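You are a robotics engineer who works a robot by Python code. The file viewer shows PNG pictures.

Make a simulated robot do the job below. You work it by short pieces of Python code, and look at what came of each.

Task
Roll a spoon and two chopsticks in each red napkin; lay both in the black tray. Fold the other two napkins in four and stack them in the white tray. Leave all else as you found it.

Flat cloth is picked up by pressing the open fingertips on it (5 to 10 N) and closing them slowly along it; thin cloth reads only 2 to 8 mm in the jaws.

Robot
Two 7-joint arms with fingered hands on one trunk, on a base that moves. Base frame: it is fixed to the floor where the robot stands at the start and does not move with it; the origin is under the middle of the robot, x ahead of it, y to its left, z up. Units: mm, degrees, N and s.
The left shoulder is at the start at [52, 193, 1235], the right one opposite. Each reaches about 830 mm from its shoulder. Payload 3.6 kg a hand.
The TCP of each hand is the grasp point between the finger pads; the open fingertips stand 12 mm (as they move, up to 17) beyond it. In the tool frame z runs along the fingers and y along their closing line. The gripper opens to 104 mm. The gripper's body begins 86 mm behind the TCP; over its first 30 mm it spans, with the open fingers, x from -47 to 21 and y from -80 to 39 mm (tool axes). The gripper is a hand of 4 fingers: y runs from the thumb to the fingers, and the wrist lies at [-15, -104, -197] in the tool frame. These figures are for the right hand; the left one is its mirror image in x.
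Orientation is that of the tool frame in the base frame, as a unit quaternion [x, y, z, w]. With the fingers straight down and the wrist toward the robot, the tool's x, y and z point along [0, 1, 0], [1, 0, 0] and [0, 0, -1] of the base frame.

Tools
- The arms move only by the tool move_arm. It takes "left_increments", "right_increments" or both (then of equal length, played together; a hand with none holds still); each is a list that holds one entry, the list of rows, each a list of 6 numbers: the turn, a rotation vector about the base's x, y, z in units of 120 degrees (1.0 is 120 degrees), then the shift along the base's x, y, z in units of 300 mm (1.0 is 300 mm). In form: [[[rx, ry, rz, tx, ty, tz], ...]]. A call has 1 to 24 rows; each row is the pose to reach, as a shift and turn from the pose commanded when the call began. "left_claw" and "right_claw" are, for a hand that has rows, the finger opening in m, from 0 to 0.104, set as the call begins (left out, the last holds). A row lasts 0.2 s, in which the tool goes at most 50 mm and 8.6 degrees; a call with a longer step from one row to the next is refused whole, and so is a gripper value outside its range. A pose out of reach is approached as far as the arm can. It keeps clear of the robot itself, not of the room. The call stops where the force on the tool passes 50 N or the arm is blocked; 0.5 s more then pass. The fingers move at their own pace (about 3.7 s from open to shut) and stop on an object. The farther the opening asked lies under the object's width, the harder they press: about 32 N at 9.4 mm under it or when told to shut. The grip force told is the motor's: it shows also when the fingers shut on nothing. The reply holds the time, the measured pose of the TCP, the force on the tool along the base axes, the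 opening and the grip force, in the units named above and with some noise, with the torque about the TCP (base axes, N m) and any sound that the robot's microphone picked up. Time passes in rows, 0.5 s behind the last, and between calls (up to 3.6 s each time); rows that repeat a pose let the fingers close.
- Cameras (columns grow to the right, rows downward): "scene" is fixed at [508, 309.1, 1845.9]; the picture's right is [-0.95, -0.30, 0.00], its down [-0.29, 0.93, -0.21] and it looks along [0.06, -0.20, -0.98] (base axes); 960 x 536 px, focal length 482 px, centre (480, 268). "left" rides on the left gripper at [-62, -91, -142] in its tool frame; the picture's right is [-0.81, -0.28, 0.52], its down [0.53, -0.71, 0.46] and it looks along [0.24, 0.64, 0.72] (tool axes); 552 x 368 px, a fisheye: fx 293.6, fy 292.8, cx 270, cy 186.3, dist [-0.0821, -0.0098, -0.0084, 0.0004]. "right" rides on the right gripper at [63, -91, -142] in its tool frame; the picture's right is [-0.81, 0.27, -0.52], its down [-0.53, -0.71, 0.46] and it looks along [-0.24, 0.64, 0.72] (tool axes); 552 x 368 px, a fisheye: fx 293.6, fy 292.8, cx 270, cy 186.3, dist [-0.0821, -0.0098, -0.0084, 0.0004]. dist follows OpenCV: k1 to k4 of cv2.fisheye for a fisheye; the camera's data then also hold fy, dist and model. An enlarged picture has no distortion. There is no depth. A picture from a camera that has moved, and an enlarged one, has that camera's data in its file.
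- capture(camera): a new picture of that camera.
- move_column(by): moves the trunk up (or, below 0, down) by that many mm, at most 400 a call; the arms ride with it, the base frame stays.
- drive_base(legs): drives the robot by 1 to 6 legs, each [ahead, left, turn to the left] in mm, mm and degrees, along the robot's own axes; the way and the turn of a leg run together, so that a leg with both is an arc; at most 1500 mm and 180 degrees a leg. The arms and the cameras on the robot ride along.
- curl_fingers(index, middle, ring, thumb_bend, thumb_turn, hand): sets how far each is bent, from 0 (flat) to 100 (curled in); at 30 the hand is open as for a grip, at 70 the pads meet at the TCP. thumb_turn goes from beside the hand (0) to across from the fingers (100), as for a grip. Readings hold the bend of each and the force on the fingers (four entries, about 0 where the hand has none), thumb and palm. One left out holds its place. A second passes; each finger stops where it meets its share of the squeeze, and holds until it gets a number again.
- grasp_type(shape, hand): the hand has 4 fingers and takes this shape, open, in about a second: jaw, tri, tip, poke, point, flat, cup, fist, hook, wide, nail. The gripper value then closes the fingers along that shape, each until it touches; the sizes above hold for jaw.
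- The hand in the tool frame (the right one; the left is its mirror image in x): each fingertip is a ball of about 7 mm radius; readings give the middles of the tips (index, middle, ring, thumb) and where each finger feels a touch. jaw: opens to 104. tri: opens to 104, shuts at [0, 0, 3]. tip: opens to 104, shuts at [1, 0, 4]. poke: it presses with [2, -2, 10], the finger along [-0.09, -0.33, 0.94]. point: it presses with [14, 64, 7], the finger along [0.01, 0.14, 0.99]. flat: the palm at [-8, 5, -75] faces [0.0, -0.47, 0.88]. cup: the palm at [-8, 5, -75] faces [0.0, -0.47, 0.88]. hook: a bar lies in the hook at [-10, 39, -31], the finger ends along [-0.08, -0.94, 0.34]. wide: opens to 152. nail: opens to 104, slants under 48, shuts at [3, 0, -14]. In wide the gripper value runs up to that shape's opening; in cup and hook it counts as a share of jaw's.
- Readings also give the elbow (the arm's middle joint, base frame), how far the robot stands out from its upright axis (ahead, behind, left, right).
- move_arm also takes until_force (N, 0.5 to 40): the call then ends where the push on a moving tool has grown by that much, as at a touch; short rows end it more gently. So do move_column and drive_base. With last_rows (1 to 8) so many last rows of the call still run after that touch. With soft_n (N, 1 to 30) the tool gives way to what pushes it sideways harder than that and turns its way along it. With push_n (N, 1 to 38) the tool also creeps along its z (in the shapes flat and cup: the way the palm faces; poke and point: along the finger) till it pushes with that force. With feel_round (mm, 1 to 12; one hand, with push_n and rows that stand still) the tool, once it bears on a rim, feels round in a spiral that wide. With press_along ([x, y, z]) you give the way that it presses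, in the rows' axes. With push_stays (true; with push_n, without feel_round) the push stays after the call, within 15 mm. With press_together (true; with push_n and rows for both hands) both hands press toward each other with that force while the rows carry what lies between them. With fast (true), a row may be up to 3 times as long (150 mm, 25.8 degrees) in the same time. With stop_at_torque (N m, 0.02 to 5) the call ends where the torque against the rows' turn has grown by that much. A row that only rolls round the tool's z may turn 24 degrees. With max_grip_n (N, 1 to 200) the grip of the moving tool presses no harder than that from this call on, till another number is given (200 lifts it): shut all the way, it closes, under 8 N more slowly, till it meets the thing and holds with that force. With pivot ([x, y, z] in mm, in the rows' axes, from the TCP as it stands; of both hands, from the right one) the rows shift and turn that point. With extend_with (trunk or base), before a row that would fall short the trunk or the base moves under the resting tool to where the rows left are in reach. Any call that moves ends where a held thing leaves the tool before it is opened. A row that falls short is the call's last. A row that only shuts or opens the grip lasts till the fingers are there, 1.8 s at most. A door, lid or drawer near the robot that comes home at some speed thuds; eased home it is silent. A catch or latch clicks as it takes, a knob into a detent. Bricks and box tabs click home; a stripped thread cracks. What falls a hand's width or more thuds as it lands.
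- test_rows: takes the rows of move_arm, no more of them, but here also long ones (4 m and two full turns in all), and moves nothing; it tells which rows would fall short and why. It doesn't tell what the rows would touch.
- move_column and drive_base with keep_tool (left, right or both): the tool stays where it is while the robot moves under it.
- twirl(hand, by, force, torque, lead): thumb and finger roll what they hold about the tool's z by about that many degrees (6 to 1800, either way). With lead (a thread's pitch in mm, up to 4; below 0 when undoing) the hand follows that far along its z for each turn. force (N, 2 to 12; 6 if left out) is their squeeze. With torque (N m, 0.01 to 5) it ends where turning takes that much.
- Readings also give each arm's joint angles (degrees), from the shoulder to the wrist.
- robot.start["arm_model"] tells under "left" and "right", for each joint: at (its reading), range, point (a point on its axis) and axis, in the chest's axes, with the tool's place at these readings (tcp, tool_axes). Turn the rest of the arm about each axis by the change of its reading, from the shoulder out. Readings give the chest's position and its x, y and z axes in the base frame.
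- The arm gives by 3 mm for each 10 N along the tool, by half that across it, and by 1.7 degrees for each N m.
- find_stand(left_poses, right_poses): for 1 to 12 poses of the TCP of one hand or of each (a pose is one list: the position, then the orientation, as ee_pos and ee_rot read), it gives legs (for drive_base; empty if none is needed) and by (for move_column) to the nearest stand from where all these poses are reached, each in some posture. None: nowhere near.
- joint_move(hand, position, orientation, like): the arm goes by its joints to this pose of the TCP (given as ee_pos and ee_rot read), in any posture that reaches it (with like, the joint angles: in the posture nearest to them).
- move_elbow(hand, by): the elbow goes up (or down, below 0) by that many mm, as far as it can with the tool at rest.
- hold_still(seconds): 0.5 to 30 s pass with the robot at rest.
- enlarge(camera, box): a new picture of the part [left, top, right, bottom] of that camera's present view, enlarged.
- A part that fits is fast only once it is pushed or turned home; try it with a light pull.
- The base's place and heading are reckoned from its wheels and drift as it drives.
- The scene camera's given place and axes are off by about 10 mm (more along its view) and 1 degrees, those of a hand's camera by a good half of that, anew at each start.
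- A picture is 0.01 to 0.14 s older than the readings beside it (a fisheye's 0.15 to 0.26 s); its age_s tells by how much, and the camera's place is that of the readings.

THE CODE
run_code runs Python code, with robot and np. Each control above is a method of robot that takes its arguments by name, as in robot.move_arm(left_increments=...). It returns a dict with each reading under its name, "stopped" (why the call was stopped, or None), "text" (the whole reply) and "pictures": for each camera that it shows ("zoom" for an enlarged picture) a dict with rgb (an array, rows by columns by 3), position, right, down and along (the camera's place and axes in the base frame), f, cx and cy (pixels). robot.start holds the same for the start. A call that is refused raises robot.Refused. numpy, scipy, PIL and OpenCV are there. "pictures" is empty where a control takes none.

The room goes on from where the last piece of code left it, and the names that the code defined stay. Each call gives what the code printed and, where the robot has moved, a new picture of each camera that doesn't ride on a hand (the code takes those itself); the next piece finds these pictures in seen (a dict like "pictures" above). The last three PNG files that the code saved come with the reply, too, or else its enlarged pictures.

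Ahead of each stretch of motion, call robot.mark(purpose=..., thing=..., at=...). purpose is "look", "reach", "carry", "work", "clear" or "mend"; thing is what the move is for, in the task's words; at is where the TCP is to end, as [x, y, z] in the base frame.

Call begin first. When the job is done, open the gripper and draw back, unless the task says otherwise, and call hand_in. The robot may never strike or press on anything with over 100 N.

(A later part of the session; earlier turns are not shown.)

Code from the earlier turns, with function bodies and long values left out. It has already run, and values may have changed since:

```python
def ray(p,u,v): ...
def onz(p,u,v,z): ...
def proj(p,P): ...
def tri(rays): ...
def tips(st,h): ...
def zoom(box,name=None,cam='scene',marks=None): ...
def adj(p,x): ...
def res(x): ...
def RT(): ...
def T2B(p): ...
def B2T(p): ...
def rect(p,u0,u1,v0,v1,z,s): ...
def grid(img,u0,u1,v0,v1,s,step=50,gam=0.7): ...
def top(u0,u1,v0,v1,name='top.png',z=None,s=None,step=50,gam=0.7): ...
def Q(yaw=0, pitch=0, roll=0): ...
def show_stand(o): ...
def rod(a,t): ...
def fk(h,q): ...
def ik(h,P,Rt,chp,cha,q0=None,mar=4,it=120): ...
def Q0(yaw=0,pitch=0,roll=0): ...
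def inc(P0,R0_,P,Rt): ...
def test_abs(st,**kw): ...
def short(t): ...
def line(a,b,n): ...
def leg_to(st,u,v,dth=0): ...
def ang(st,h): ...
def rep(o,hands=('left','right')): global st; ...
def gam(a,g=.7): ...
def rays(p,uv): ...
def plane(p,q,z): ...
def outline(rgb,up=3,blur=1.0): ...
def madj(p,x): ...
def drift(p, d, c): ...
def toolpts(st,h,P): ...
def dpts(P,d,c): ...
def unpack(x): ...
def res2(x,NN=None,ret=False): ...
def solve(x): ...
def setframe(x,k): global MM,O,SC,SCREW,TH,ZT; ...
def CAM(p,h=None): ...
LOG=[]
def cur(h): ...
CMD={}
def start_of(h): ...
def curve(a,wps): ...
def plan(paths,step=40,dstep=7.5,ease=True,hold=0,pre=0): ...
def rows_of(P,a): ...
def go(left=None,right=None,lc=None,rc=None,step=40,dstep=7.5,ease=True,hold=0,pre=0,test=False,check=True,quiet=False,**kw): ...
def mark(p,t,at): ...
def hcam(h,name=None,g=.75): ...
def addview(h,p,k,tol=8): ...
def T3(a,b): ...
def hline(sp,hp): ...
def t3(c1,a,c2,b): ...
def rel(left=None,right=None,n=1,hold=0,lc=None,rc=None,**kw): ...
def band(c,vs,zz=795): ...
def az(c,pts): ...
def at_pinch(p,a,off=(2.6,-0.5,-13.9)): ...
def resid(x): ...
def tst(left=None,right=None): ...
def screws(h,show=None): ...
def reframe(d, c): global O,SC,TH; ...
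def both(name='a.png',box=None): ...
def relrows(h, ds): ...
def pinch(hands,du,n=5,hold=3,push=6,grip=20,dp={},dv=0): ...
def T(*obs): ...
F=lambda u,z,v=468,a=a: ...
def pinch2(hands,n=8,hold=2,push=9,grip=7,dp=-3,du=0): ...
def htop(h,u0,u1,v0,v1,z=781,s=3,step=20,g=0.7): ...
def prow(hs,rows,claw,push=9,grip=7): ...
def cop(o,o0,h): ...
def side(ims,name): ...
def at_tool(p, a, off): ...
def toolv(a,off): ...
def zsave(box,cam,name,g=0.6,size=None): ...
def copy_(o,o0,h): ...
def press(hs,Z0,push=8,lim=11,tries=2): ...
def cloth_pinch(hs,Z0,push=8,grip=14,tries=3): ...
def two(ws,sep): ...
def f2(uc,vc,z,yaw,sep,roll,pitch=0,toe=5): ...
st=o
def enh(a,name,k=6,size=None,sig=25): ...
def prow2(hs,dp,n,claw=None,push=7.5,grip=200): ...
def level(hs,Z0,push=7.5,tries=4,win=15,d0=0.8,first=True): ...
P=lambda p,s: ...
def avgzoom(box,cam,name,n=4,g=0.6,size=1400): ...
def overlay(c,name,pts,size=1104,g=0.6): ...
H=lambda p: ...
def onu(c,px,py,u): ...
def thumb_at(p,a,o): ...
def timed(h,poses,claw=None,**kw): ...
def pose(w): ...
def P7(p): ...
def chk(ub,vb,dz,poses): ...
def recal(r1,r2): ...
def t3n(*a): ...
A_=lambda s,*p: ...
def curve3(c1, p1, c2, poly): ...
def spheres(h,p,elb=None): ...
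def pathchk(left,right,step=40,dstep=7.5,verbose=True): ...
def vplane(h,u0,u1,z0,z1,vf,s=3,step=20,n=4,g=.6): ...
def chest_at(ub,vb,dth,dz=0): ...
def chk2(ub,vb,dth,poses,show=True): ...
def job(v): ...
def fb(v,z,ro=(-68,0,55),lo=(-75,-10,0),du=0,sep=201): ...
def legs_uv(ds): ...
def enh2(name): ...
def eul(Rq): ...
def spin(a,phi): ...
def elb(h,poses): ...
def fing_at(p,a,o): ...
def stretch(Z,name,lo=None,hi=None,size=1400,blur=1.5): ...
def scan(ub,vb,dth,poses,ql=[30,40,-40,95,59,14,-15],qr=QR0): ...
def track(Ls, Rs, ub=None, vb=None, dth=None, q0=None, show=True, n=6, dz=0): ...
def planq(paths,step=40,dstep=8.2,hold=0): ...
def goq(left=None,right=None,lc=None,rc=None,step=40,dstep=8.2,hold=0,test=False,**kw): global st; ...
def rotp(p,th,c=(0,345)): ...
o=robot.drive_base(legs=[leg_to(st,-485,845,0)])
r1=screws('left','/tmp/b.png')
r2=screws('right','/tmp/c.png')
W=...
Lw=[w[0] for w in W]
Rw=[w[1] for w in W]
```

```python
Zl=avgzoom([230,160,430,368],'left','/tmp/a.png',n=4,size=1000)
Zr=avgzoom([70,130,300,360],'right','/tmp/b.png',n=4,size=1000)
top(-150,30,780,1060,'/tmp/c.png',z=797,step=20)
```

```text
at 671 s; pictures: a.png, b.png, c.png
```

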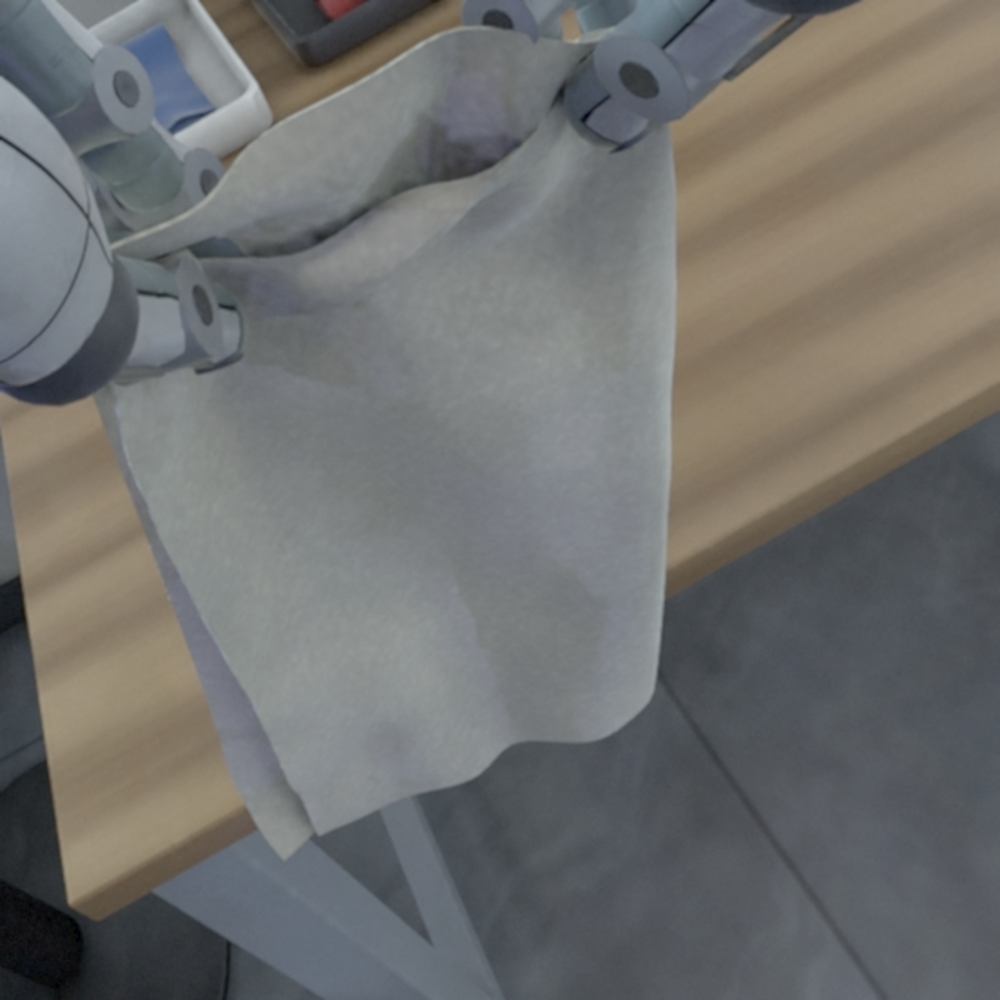

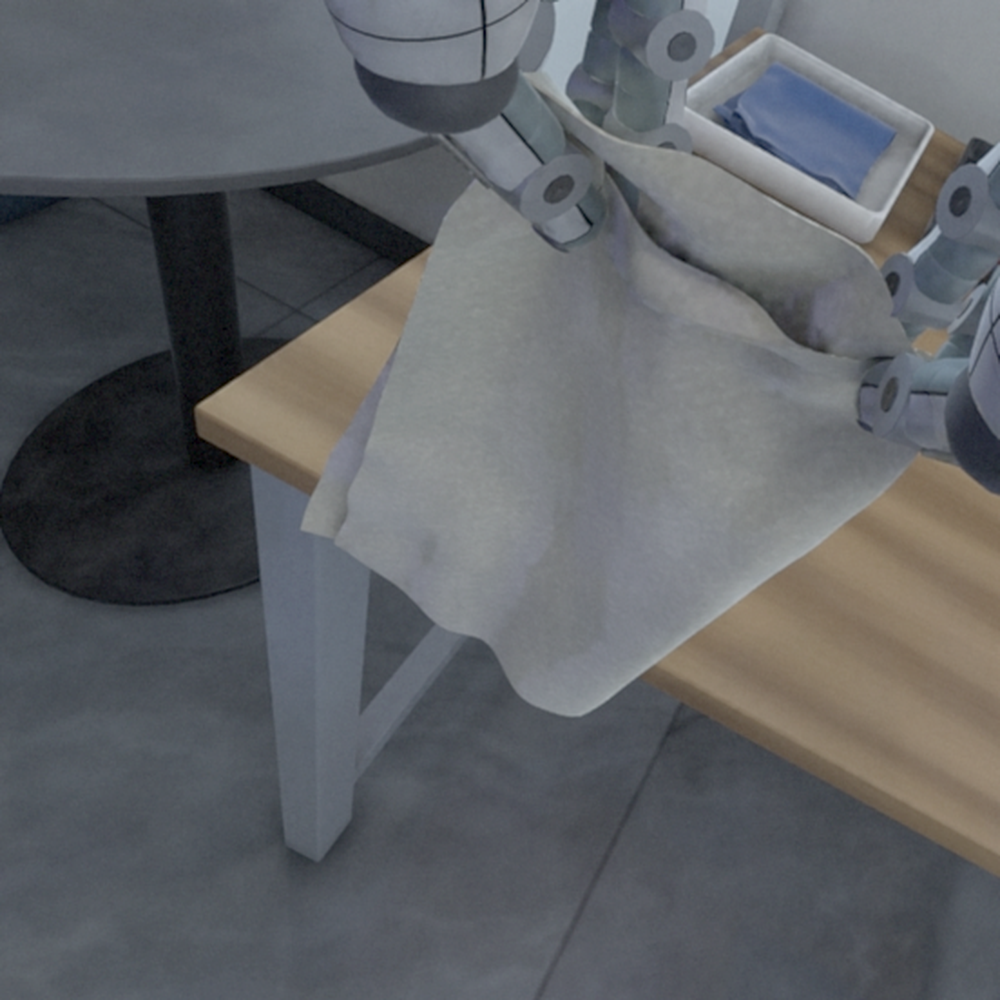

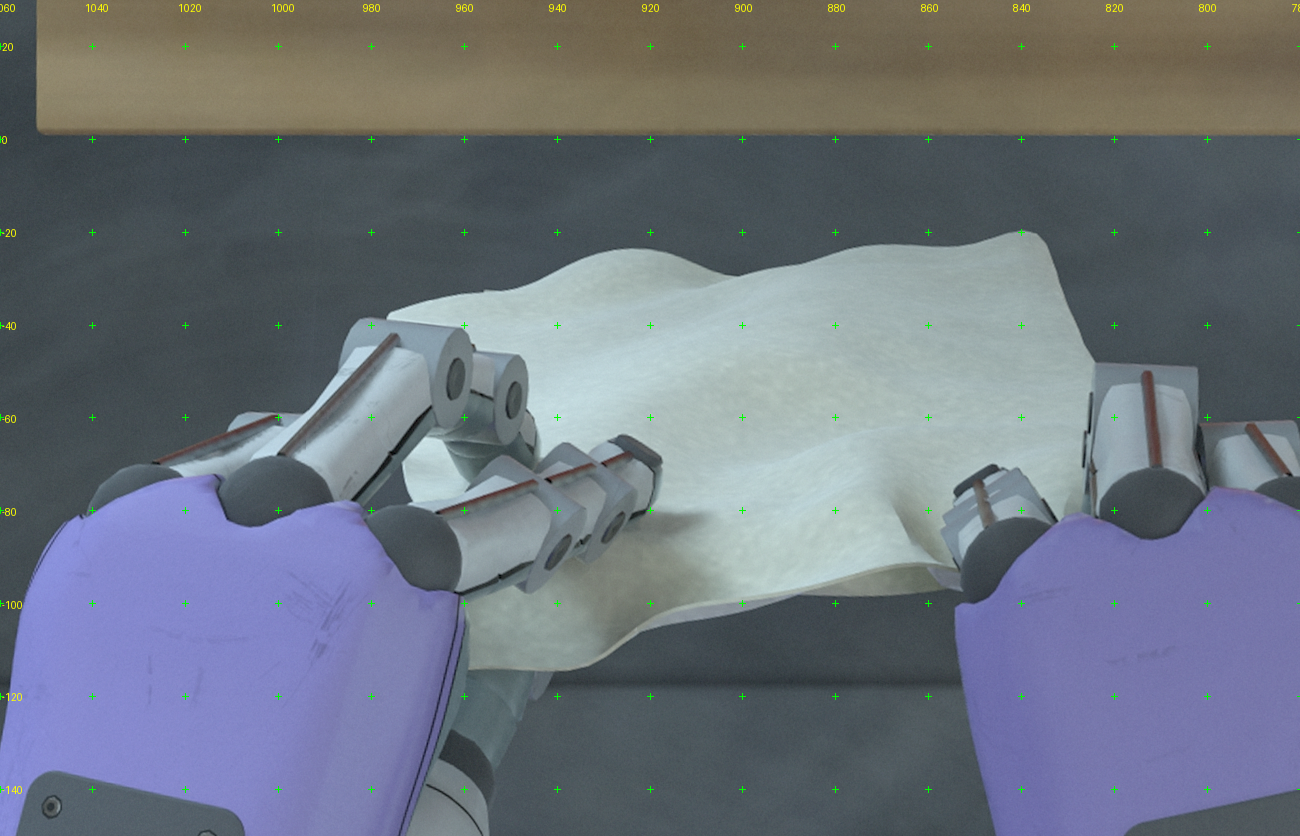

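```python
cl=CAM(Zl,'left');cr=CAM(Zr,'right');f_=.552
for n_,a,b in [('far-side hem corner',(284,860),(301,529)),('near-side hem corner',(319,835),(334,544)),('wave',(510,745),(480,638)),('fold corner',(653,697),(580,716))]:
    X,e=t3(cl,A_(f_,*a),cr,A_(f_,*b));print(n_,X.round(1),np.round(e,1))
foldr=[(920,455),(880,500),(760,585),(640,678),(580,716)]
for a in [(675,200),(675,300),(670,450),(663,600)]: print('fold',curve3(cl,A_(f_,*a),cr,np.array(foldr)*f_))
sider=[(478,180),(445,215),(420,280),(385,380),(365,450),(345,510),(334,544)]
for a in [(118,420),(140,490),(200,610),(260,720)]: print('side',curve3(cl,A_(f_,*a),cr,np.array(sider)*f_))
print(B2T(tips(st,'left')).round(1),B2T(tips(st,'right')).round(1))
```

```text
far-side hem corner [-37.1 961.9 819.4] [0. 0.]
near-side hem corner [-35.1 949.5 816.7] [0.1 0.1]
wave [-35.7 883.6 806.3] [0.1 0.1]
fold corner [-33.8 834.6 779.1] [0.6 0.6]
fold (array([-28. , 788.6, 990.7]), [0.1, 0.1])
fold (array([-33.4, 796.5, 966.7]), [0.0, 0.0])
fold (array([-36.1, 808. , 916. ]), [0.1, 0.1])
fold (array([-35.4, 821.4, 841.1]), [0.1, 0.1])
side (array([ -40.9,  911.1, 1032. ]), [0.0, 0.0])
side (array([ -43. ,  916. , 1014.3]), [0.0, 0.0])
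side (array([-42.2, 924.1, 968.1]), [0.1, 0.1])
side (array([-39.6, 933.9, 907. ]), [0.1, 0.1])
[[ -28.   878.9 1045. ]
 [ -22.4  899.3 1040.7]
 [ -45.9  928.6 1103.5]
 [ -37.4  889.3 1040.2]] [[ -31.8  814.8 1047.2]
 [ -32.6  793.6 1043.4]
 [ -46.1  766.3 1105.7]
 [ -42.2  805.4 1043.3]]
at 671 s; pictures: none, as the robot has not moved
```

```python
def f3_(uc,z,du,dz,pitch=-14,vc=847,sep=82.5,roll=11,toe=6,yaw=0):
    l,r=f2(uc,vc,z,yaw,sep,roll,pitch,toe);l=list(l);r=list(r)
    l[0]+=du/2;l[2]+=dz/2;r[0]-=du/2;r[2]-=dz/2;return l,r
W=[f3_(-33,1000,0,-10,-15),f3_(-34,920,0,-19),f3_(-24,856,-1,-19),f3_(30,836,-11,-14,yaw=0),f3_(110,830,-19,-1)]
Lw=[w[0] for w in W];Rw=[w[1] for w in W];print(np.round(Lw[-1],1),np.round(Rw[-1],1))
track([cur('left')]+Lw,[cur('right')]+Rw,n=3)
mark('work','beige napkin: draw the strip up over the table edge',[110,847,830])
goq(left=Lw,right=Rw,step=17)
top(-100,180,740,980,'/tmp/c.png',step=20)
both('/tmp/a.png')
```

```text
[100.5 888.2 829.5  -6.  -14.  -11. ] [119.5 805.8 830.5   6.  -14.   11. ]
  0 err 0 ev 486 gap -3 L [ 38  15 -28 137   6 -92  35] R [ 60  36 -52 137  17 -87  65] [-250.  486. 1039.]
  1 err 0 ev 480 gap -2 L [ 28  18 -30 129   2 -74  36] R [ 52  38 -57 130   7 -76  66] [-284.  480. 1018.]
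  2 err 0 ev 480 gap -0 L [ 24  19 -31 119  -1 -61  37] R [ 47  37 -60 121   1 -65  68] [-302.  484. 1003.]
  3 err 0 ev 490 gap -1 L [ 31  17 -31 107   2 -56  35] R [ 52  33 -60 106   5 -56  65] [-276.  504. 1006.]
  4 err 0 ev 515 gap -1 L [ 43  14 -31  90   8 -51  32] R [ 62  26 -60  85  12 -46  59] [-231.  540. 1020.]
t 675.8 stopped: None base [-479.4  842.1] -0.2
  left [100.8 888.1 829.7] [ -6.2 -14.2 -11. ] F [ 0.1 -1.  -0.4] open 0.0 grip 11.9 ff [0.0, 0.0, 0.1, 0.0, 0.0, 0.0] q [ 43.  13. -31.  90.   8. -51.  31.]
  right [119.3 805.7 830.7] [  6.  -14.   11.4] F [-0.2  0.2 -0.1] open 0.0 grip 12.3 ff [0.0, 0.0, 0.1, 0.1, 0.0, 0.1] q [ 61.  26. -60.  85.  12. -46.  58.]
  > left joints allow a turn about the tool's z of: [120.0, -70.0]
  > right joints allow a turn about the tool's z of: [120.0, -30.0]
  > stops so far: 1
at 676 s; pictures: scene, c.png, a.png
```

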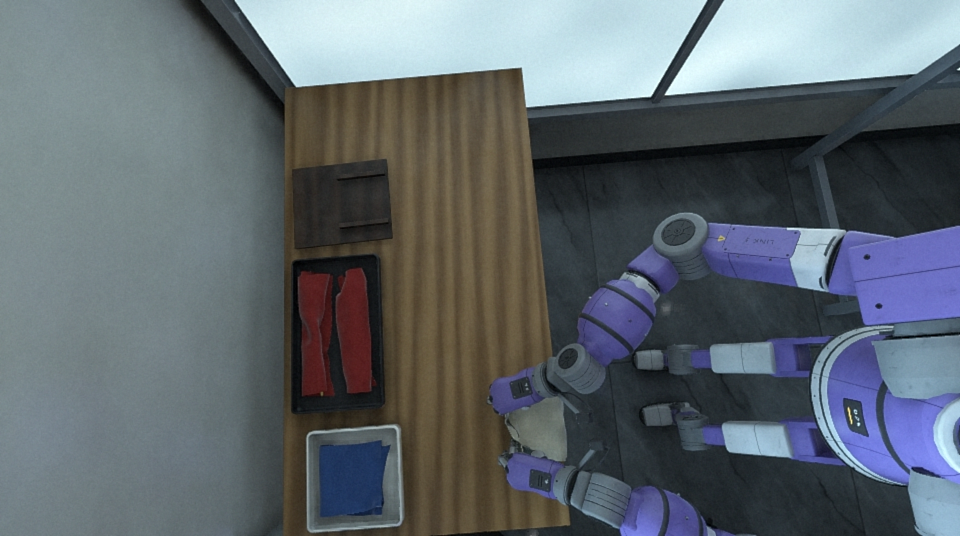

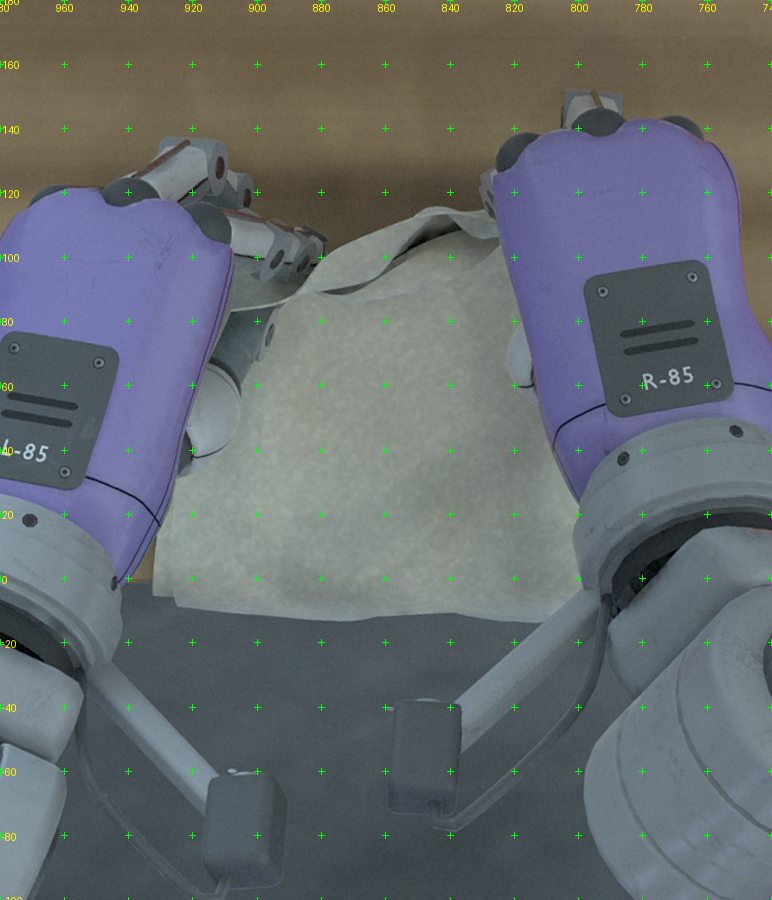

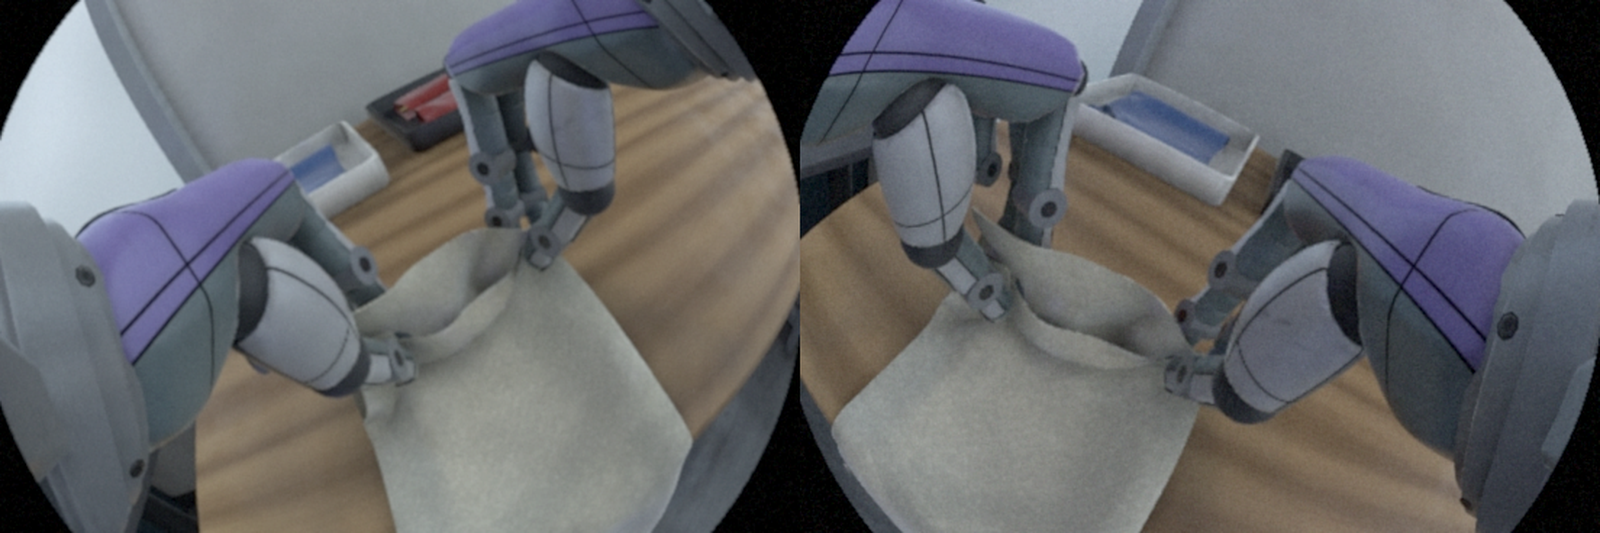

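```python
W=[f3_(192,828,-22,0,-16)]
mark('work','beige napkin: draw the strip onto the table',[192,847,828])
goq(left=[W[0][0]],right=[W[0][1]],step=15)
top(-100,260,740,980,'/tmp/c.png',step=20)
both('/tmp/a.png')
```

```text
t 678.1 stopped: None base [-479.4  842.1] -0.2
  left [181.  887.7 827.8] [ -6.2 -15.7 -10.9] F [ 0.5 -0.7 -0.5] open 0.0 grip 12.1 ff [0.0, 0.0, 0.0, 0.0, 0.0, 0.0] q [ 57.  10. -36.  67.  14. -40.  30.]
  right [203.2 806.2 828.5] [  6.1 -16.   11.3] F [ 0.   0.3 -0.1] open 0.0 grip 12.0 ff [0.0, 0.0, 0.0, 0.1, 0.0, 0.0] q [ 71.  16. -62.  58.  21. -32.  49.]
  > left joints allow a turn about the tool's z of: [30.0, -80.0]
  > right joints allow a turn about the tool's z of: [70.0, -10.0]
  > stops so far: 1
at 678 s; pictures: scene, c.png, a.png
```

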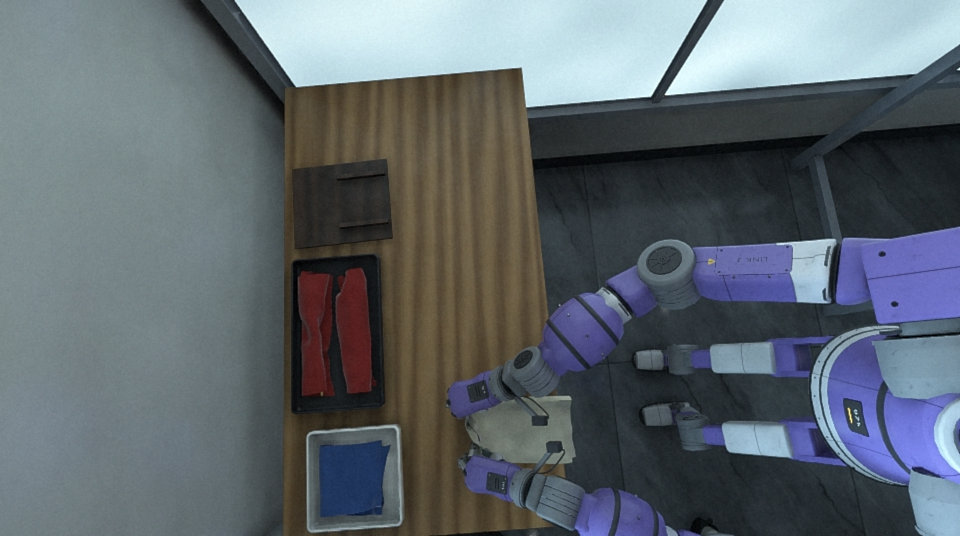

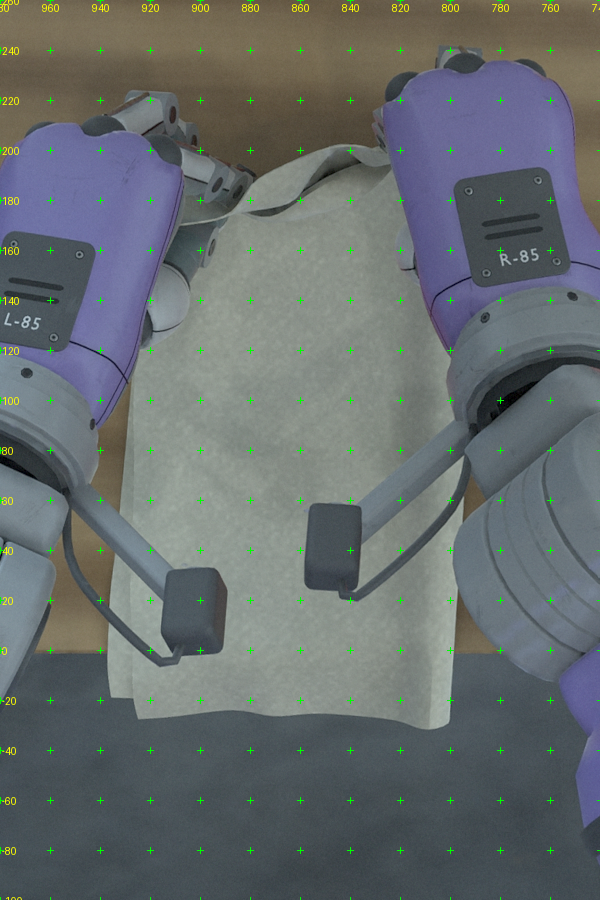

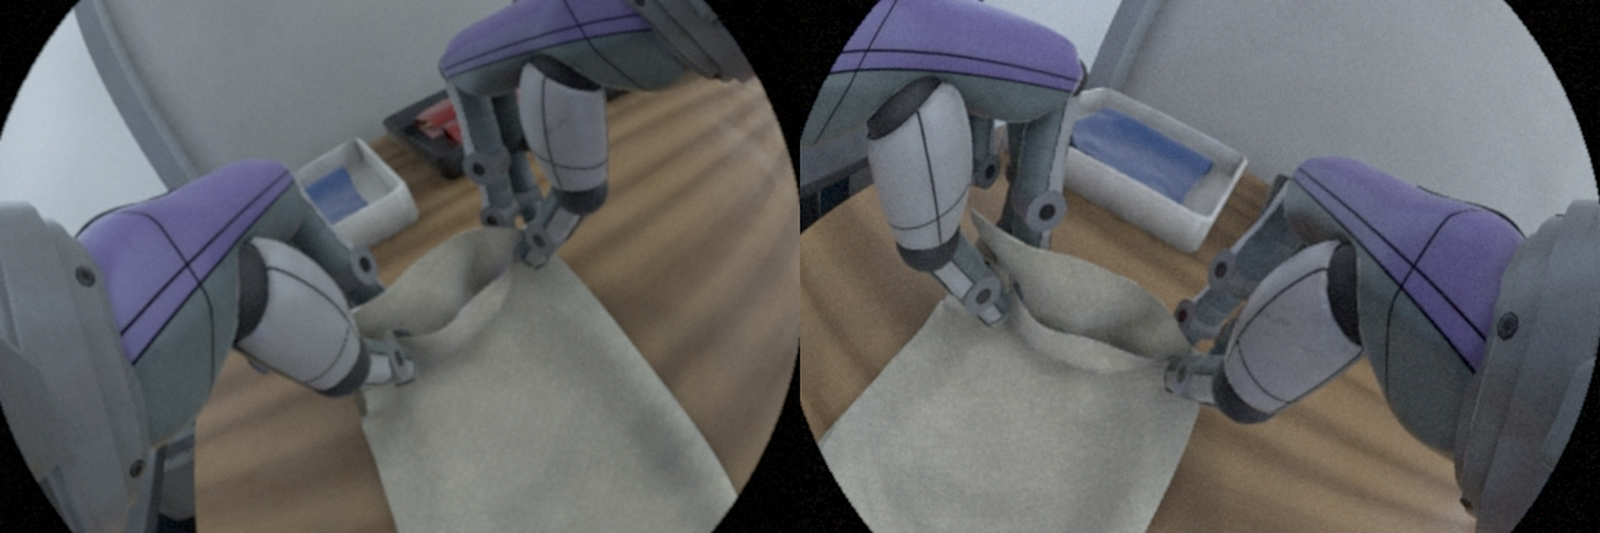

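```python
W=[f3_(210,827,-24,0,-17,vc=852)]
mark('work','beige napkin: draw the strip onto the table',[210,852,827])
goq(left=[W[0][0]],right=[W[0][1]],step=8)
top(-60,260,760,980,'/tmp/c.png',step=20)
Zl=avgzoom([230,160,430,340],'left','/tmp/a.png',n=4,size=1000)
Zr=avgzoom([90,130,300,300],'right','/tmp/b.png',n=4,size=1000)
```

```text
t 679.5 stopped: None base [-479.4  842.1] -0.2
  left [198.5 892.9 826.9] [ -6.1 -16.8 -10.8] F [ 0.6 -1.1 -0.4] open 0.0 grip 11.9 ff [0.0, 0.0, 0.1, 0.1, 0.1, 0.0] q [ 60.  10. -36.  61.  16. -36.  28.]
  right [221.8 810.9 826.8] [  6.3 -16.9  11. ] F [-0.8  0.8 -0.3] open 0.0 grip 12.2 ff [0.0, 0.1, 0.0, 0.1, 0.1, 0.0] q [ 74.  12. -62.  49.  23. -27.  46.]
  > left joints allow a turn about the tool's z of: [20.0, -80.0]
  > right joints allow a turn about the tool's z of: [60.0, -10.0]
  > stops so far: 1
at 680 s; pictures: scene, c.png, a.png, b.png
```

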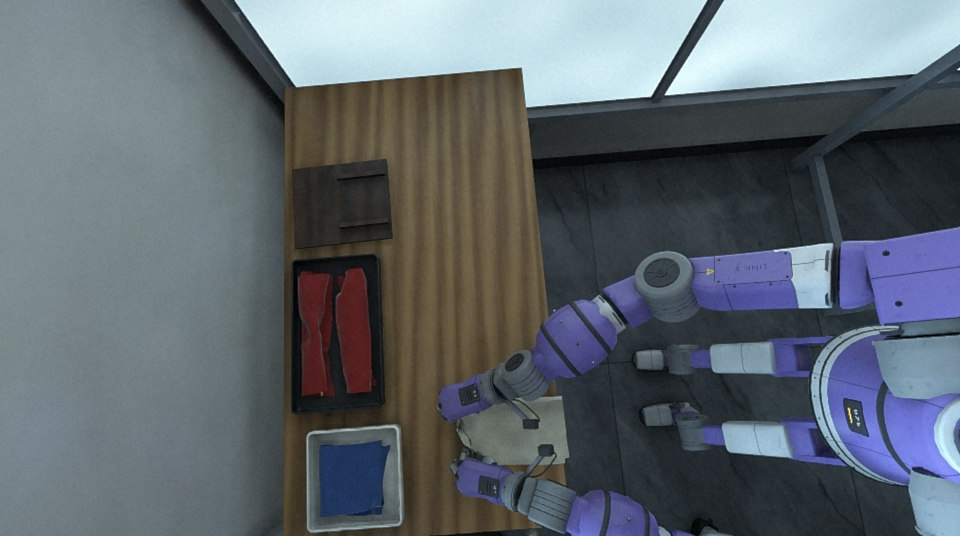

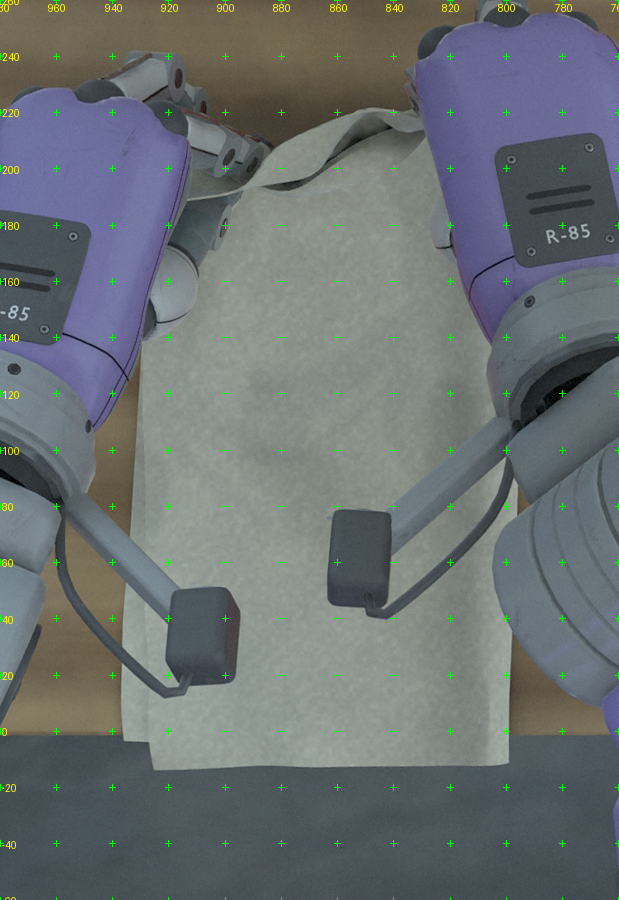

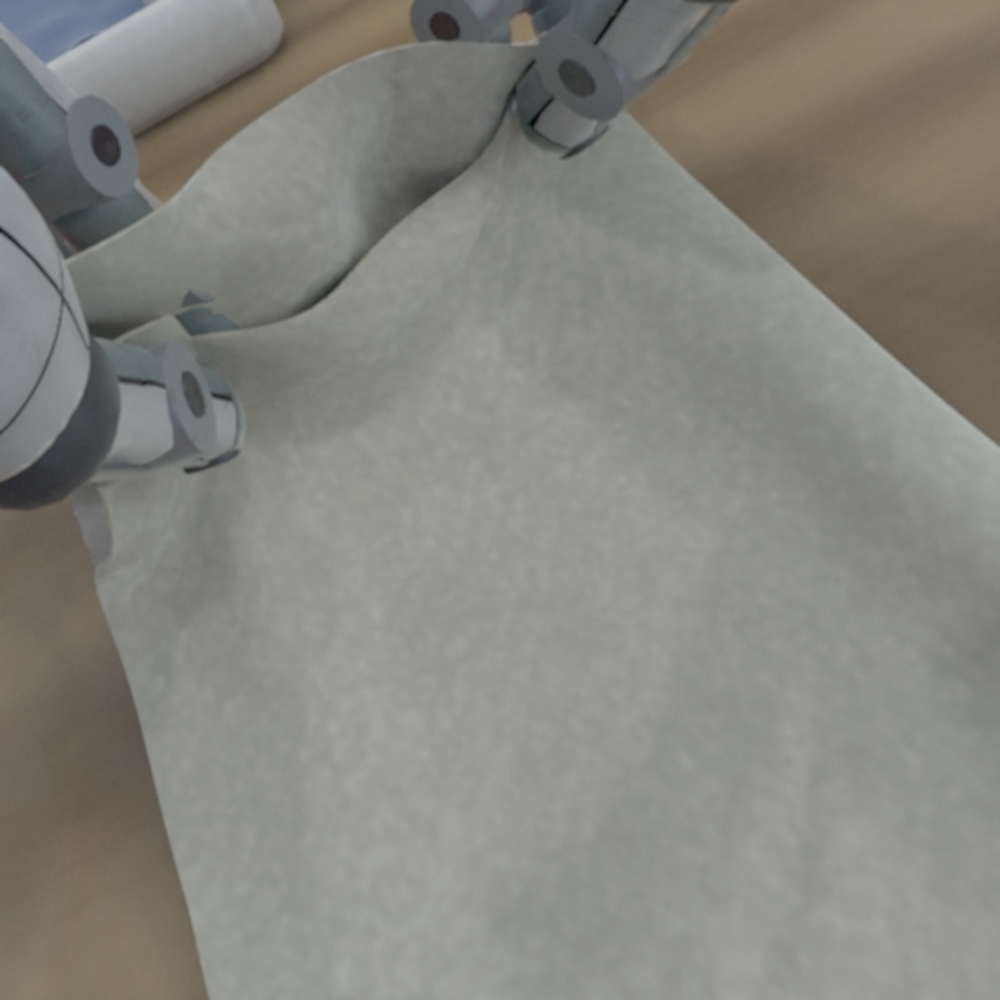

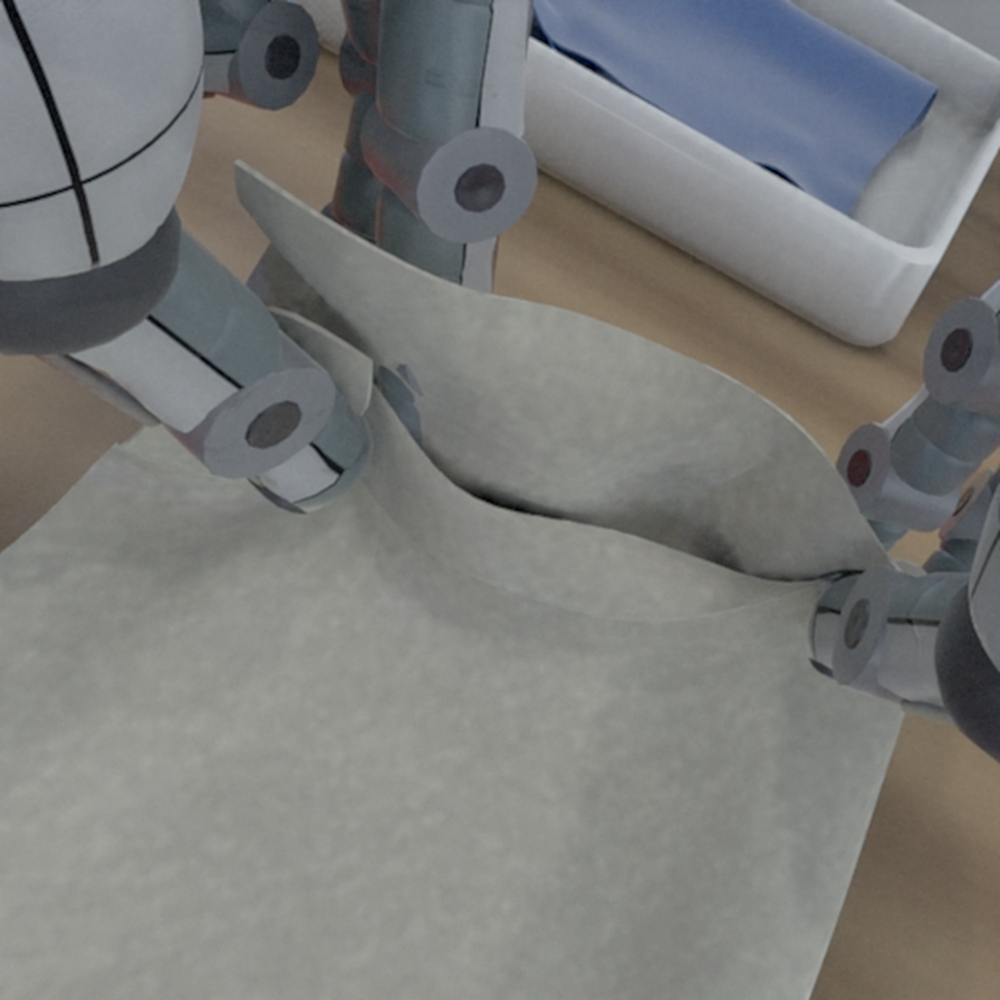

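```python
W=[f3_(186,856,-17,-14,-16,vc=853),f3_(135,892,-2,-21,-15,vc=855),f3_(80,882,11,-17,-20,vc=857,roll=9,toe=7.5),f3_(38,848,18,-8,-29,vc=858.5,roll=6,toe=10),f3_(16,816,21,0,-38,vc=859,roll=3,toe=12)]
Lw=[w[0] for w in W];Rw=[w[1] for w in W];print(np.round(Lw[-1],1),np.round(Rw[-1],1))
track([cur('left')]+Lw,[cur('right')]+Rw,n=3)
mark('work','beige napkin: second fold',[16,859,816])
goq(left=Lw,right=Rw,step=15)
top(-60,200,760,980,'/tmp/c.png',step=20)
Zl=avgzoom([220,140,440,340],'left','/tmp/a.png',n=4,size=1000)
Zr=avgzoom([80,110,320,330],'right','/tmp/b.png',n=4,size=1000)
```

```text
[ 26.5 900.2 816.  -12.  -38.   -3. ] [  5.5 817.8 816.   12.  -38.    3. ]
  0 err 0 ev 578 gap 2 L [ 57  12 -35  72  15 -44  30] R [ 72  18 -60  67  20 -39  51] [-187.  578. 1050.]
  1 err 0 ev 538 gap 1 L [ 52  16 -34  90  14 -55  33] R [ 68  26 -59  90  18 -54  56] [-209.  538. 1044.]
  2 err 0 ev 514 gap -0 L [ 41  20 -34 102   5 -53  37] R [ 58  31 -60 105   4 -57  63] [-250.  514. 1018.]
  3 err 0 ev 508 gap -0 L [ 29  20 -33 106 -11 -40  40] R [ 45  32 -61 109 -21 -51  72] [-306.  508.  986.]
  4 err 0 ev 511 gap 1 L [ 18  14 -27 101 -29 -22  44] R [ 34  30 -59 103 -48 -43  85] [-353.  520.  961.]
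t 684.0 stopped: None base [-479.4  842.1] -0.2
  left [ 26.  899.9 815.6] [-12.1 -37.9  -3.1] F [-0.3 -1.3 -0.7] open 0.0 grip 12.4 ff [0.0, 0.1, 0.0, 0.0, 0.0, 0.0] q [ 18.  14. -27. 101. -29. -22.  44.]
  right [  5.4 817.9 816. ] [ 12.  -38.    3.2] F [ 0.4  0.2 -0.5] open 0.0 grip 12.2 ff [0.1, 0.0, 0.1, 0.0, 0.1, 0.1] q [ 36.  31. -61. 103. -48. -44.  86.]
  > left joints allow a turn about the tool's z of: [310.0, -10.0]
  > right joints allow a turn about the tool's z of: [100.0, -310.0]
  > stops so far: 1
at 684 s; pictures: scene, c.png, a.png, b.png
```

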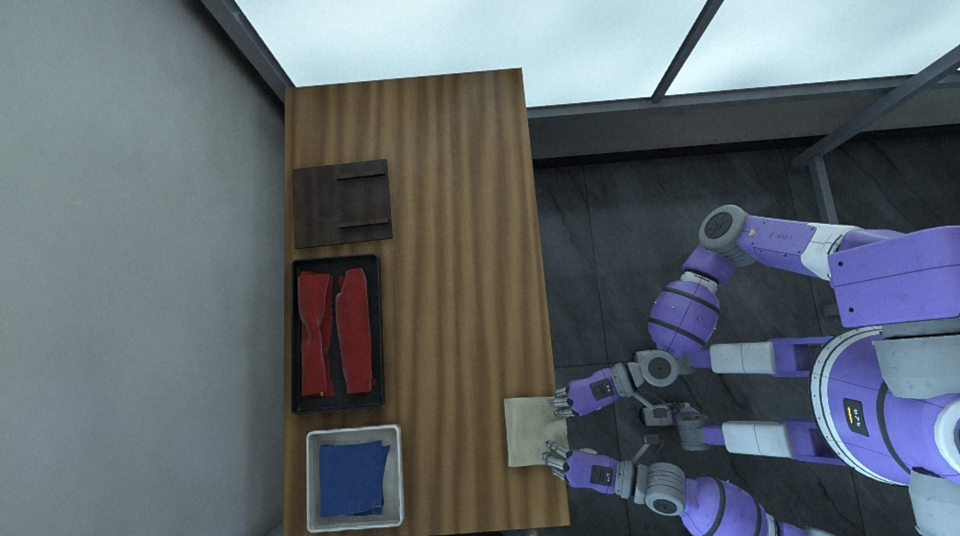

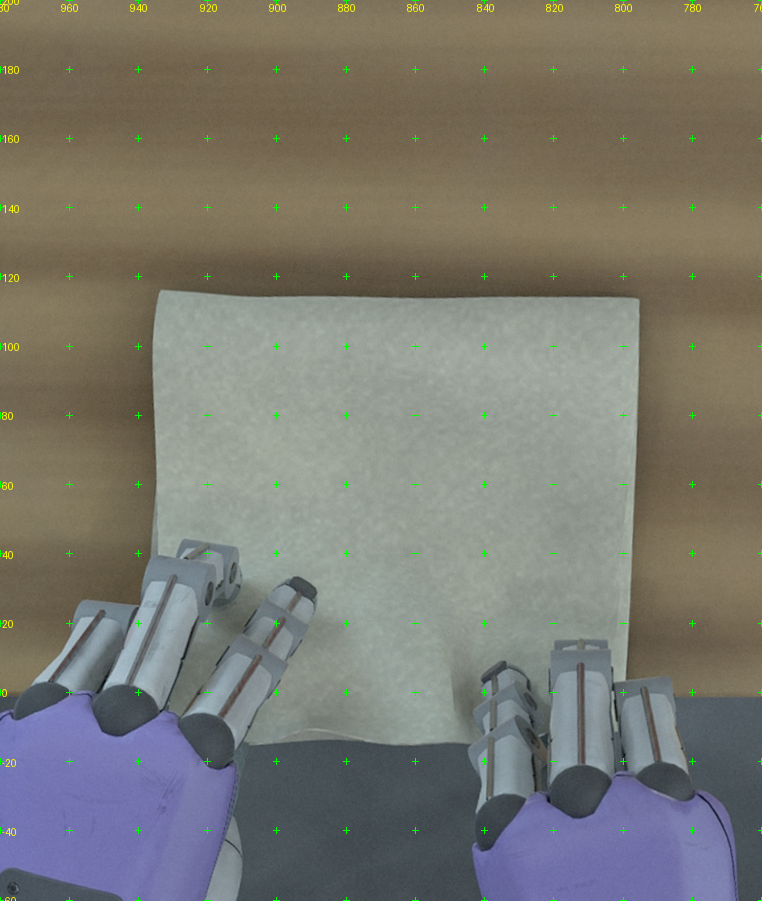

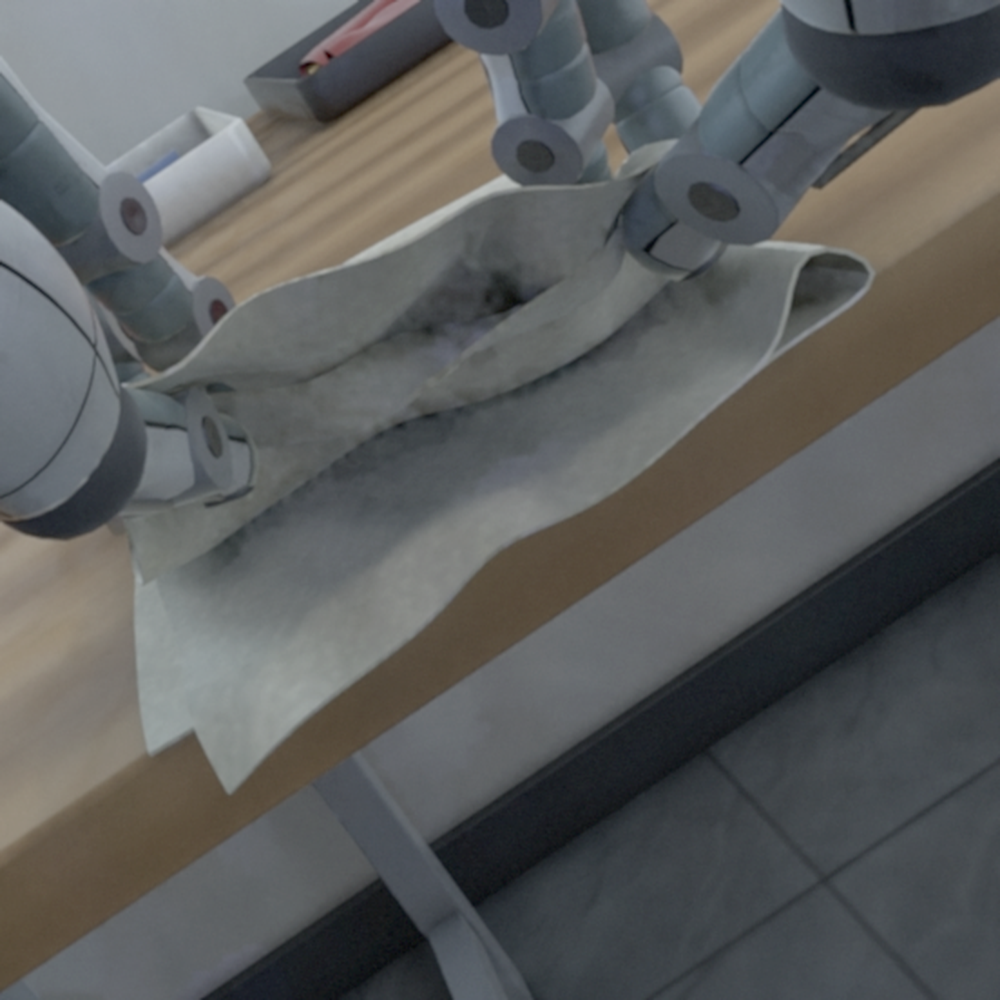

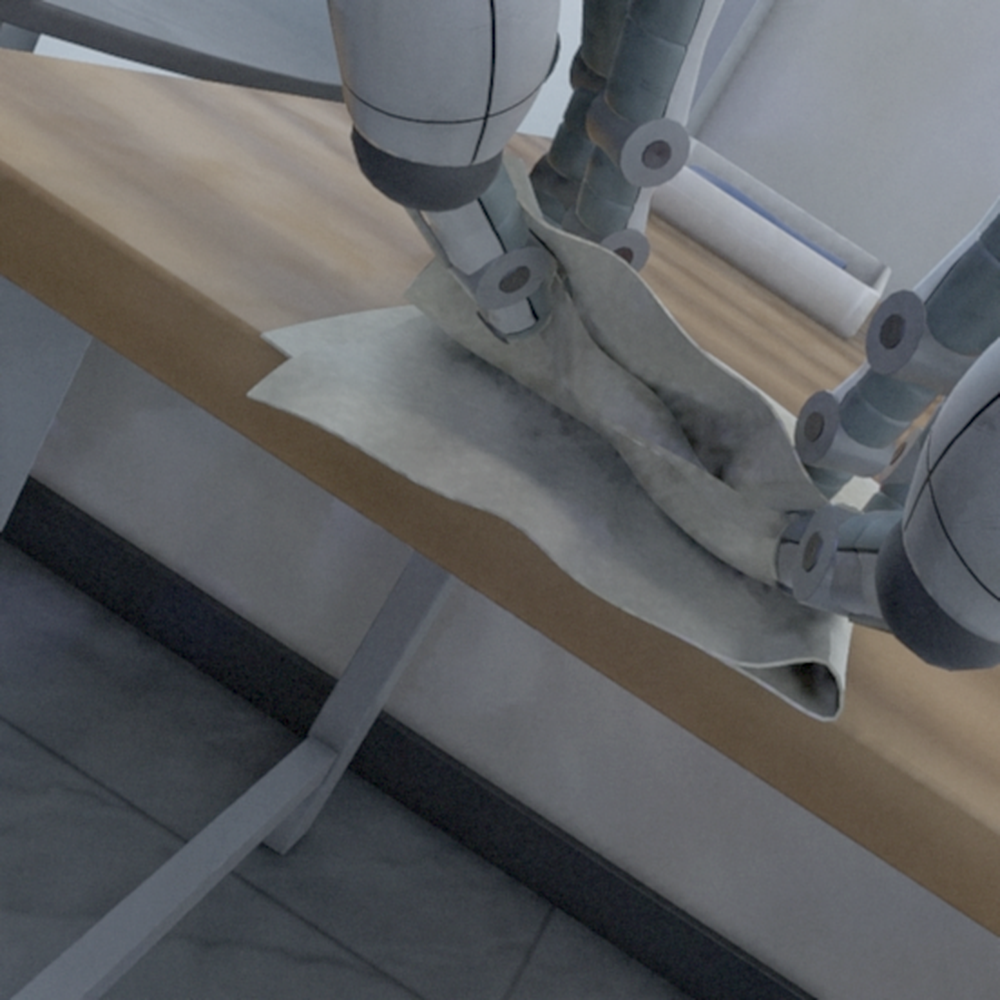

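```python
print(B2T(tips(st,'left')).round(1),B2T(tips(st,'right')).round(1))
tl=[((19,901,806),-39,2),((17,901.5,801),-42,6),((14,902,797.5),-45,11),((9,902.5,796),-47,16),((1,903,795.5),-48,18),((-8,903.5,795),-48,18),((-18,904,794),-48,18),((-28,904.5,793),-48,18),((-37,905,792),-48,18),((-42,905,791),-48,18)]
tr=[((-2,816.5,807),-39,2),((-3,816.5,803),-42,6),((-5,816,800.5),-45,11),((-8,816,799.5),-47,16),((-13,815.5,799),-48,18),((-19,815.5,798),-48,18),((-26,815,797),-48,18),((-33,815,795),-48,18),((-39,815,793),-48,18),((-42,815,792),-48,18)]
Pl=np.array([thumb_at(list(p),(-12.5,a,-1.5),o_) for p,a,o_ in tl]);Pr=np.array([thumb_at(list(p),(12.5,a,1.5),o_) for p,a,o_ in tr]);print(np.round(Pl[[0,-1]],1),np.round(Pr[[0,-1]],1))
def timed2(Pl,Pr,lc=None,rc=None,**kw):
    a=dict(left_increments=rows_of(np.array(Pl,float),start_of('left')),right_increments=rows_of(np.array(Pr,float),start_of('right')))
    t=robot.test_rows(**a)['text']
    if 'every row is in reach' not in t: print('NOT MOVED',t);raise RuntimeError('reach')
    if lc is not None:a['left_claw']=lc/1000
    if rc is not None:a['right_claw']=rc/1000
    o=robot.move_arm(**a,**kw);LOG.append(o);CMD['left']=np.array(Pl[-1],float);CMD['right']=np.array(Pr[-1],float)
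    if o['stopped']: CMD.clear()
    rep(o,['left','right']);return o
mark('clear','beige napkin: let go after second fold',[-33,860,803])
timed2(Pl,Pr,18,18)
top(-60,160,760,980,'/tmp/c.png',step=20)
Zl=avgzoom([220,120,440,320],'left','/tmp/a.png',n=4,size=1000)
Zr=avgzoom([100,110,330,320],'right','/tmp/b.png',n=4,size=1000)
```

```text
[[ 27.3 889.4 813.9]
 [ 34.1 909.  812.5]
 [-10.5 936.8 864.3]
 [ 20.8 900.5 806.6]] [[  4.  827.3 813.4]
 [  5.3 805.9 810.9]
 [-30.2 781.1 865. ]
 [ -3.8 817.2 806.3]]
[[ 24.5 899.8 813.8 -12.5 -39.   -1.5]
 [-32.5 903.  805.5 -12.5 -48.   -1.5]] [[  3.5 817.7 814.8  12.5 -39.    1.5]
 [-32.5 817.  806.5  12.5 -48.    1.5]]
t 686.9 stopped: None base [-479.4  842.1] -0.2
  left [-32.8 902.6 805.5] [-12.8 -48.   -1.3] F [ 0.1 -0.8 -0.7] open 18.4 grip 0.0 ff [0.1, 0.0, 0.0, 0.0, 0.0, 0.0] q [  7.  16. -28. 102. -96. -17. 106.]
  right [-32.5 817.3 806.7] [ 12.3 -47.9   1.7] F [-0.4 -0.1 -0.2] open 19.1 grip 0.0 ff [0.1, 0.0, 0.1, 0.0, 0.0, 0.0] q [ 27.  30. -61. 100. -77. -45. 104.]
  > left joints allow a turn about the tool's z of: [300.0, -30.0]
  > right joints allow a turn about the tool's z of: [80.0, -130.0]
  > stops so far: 1
at 687 s; pictures: scene, c.png, a.png, b.png
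```

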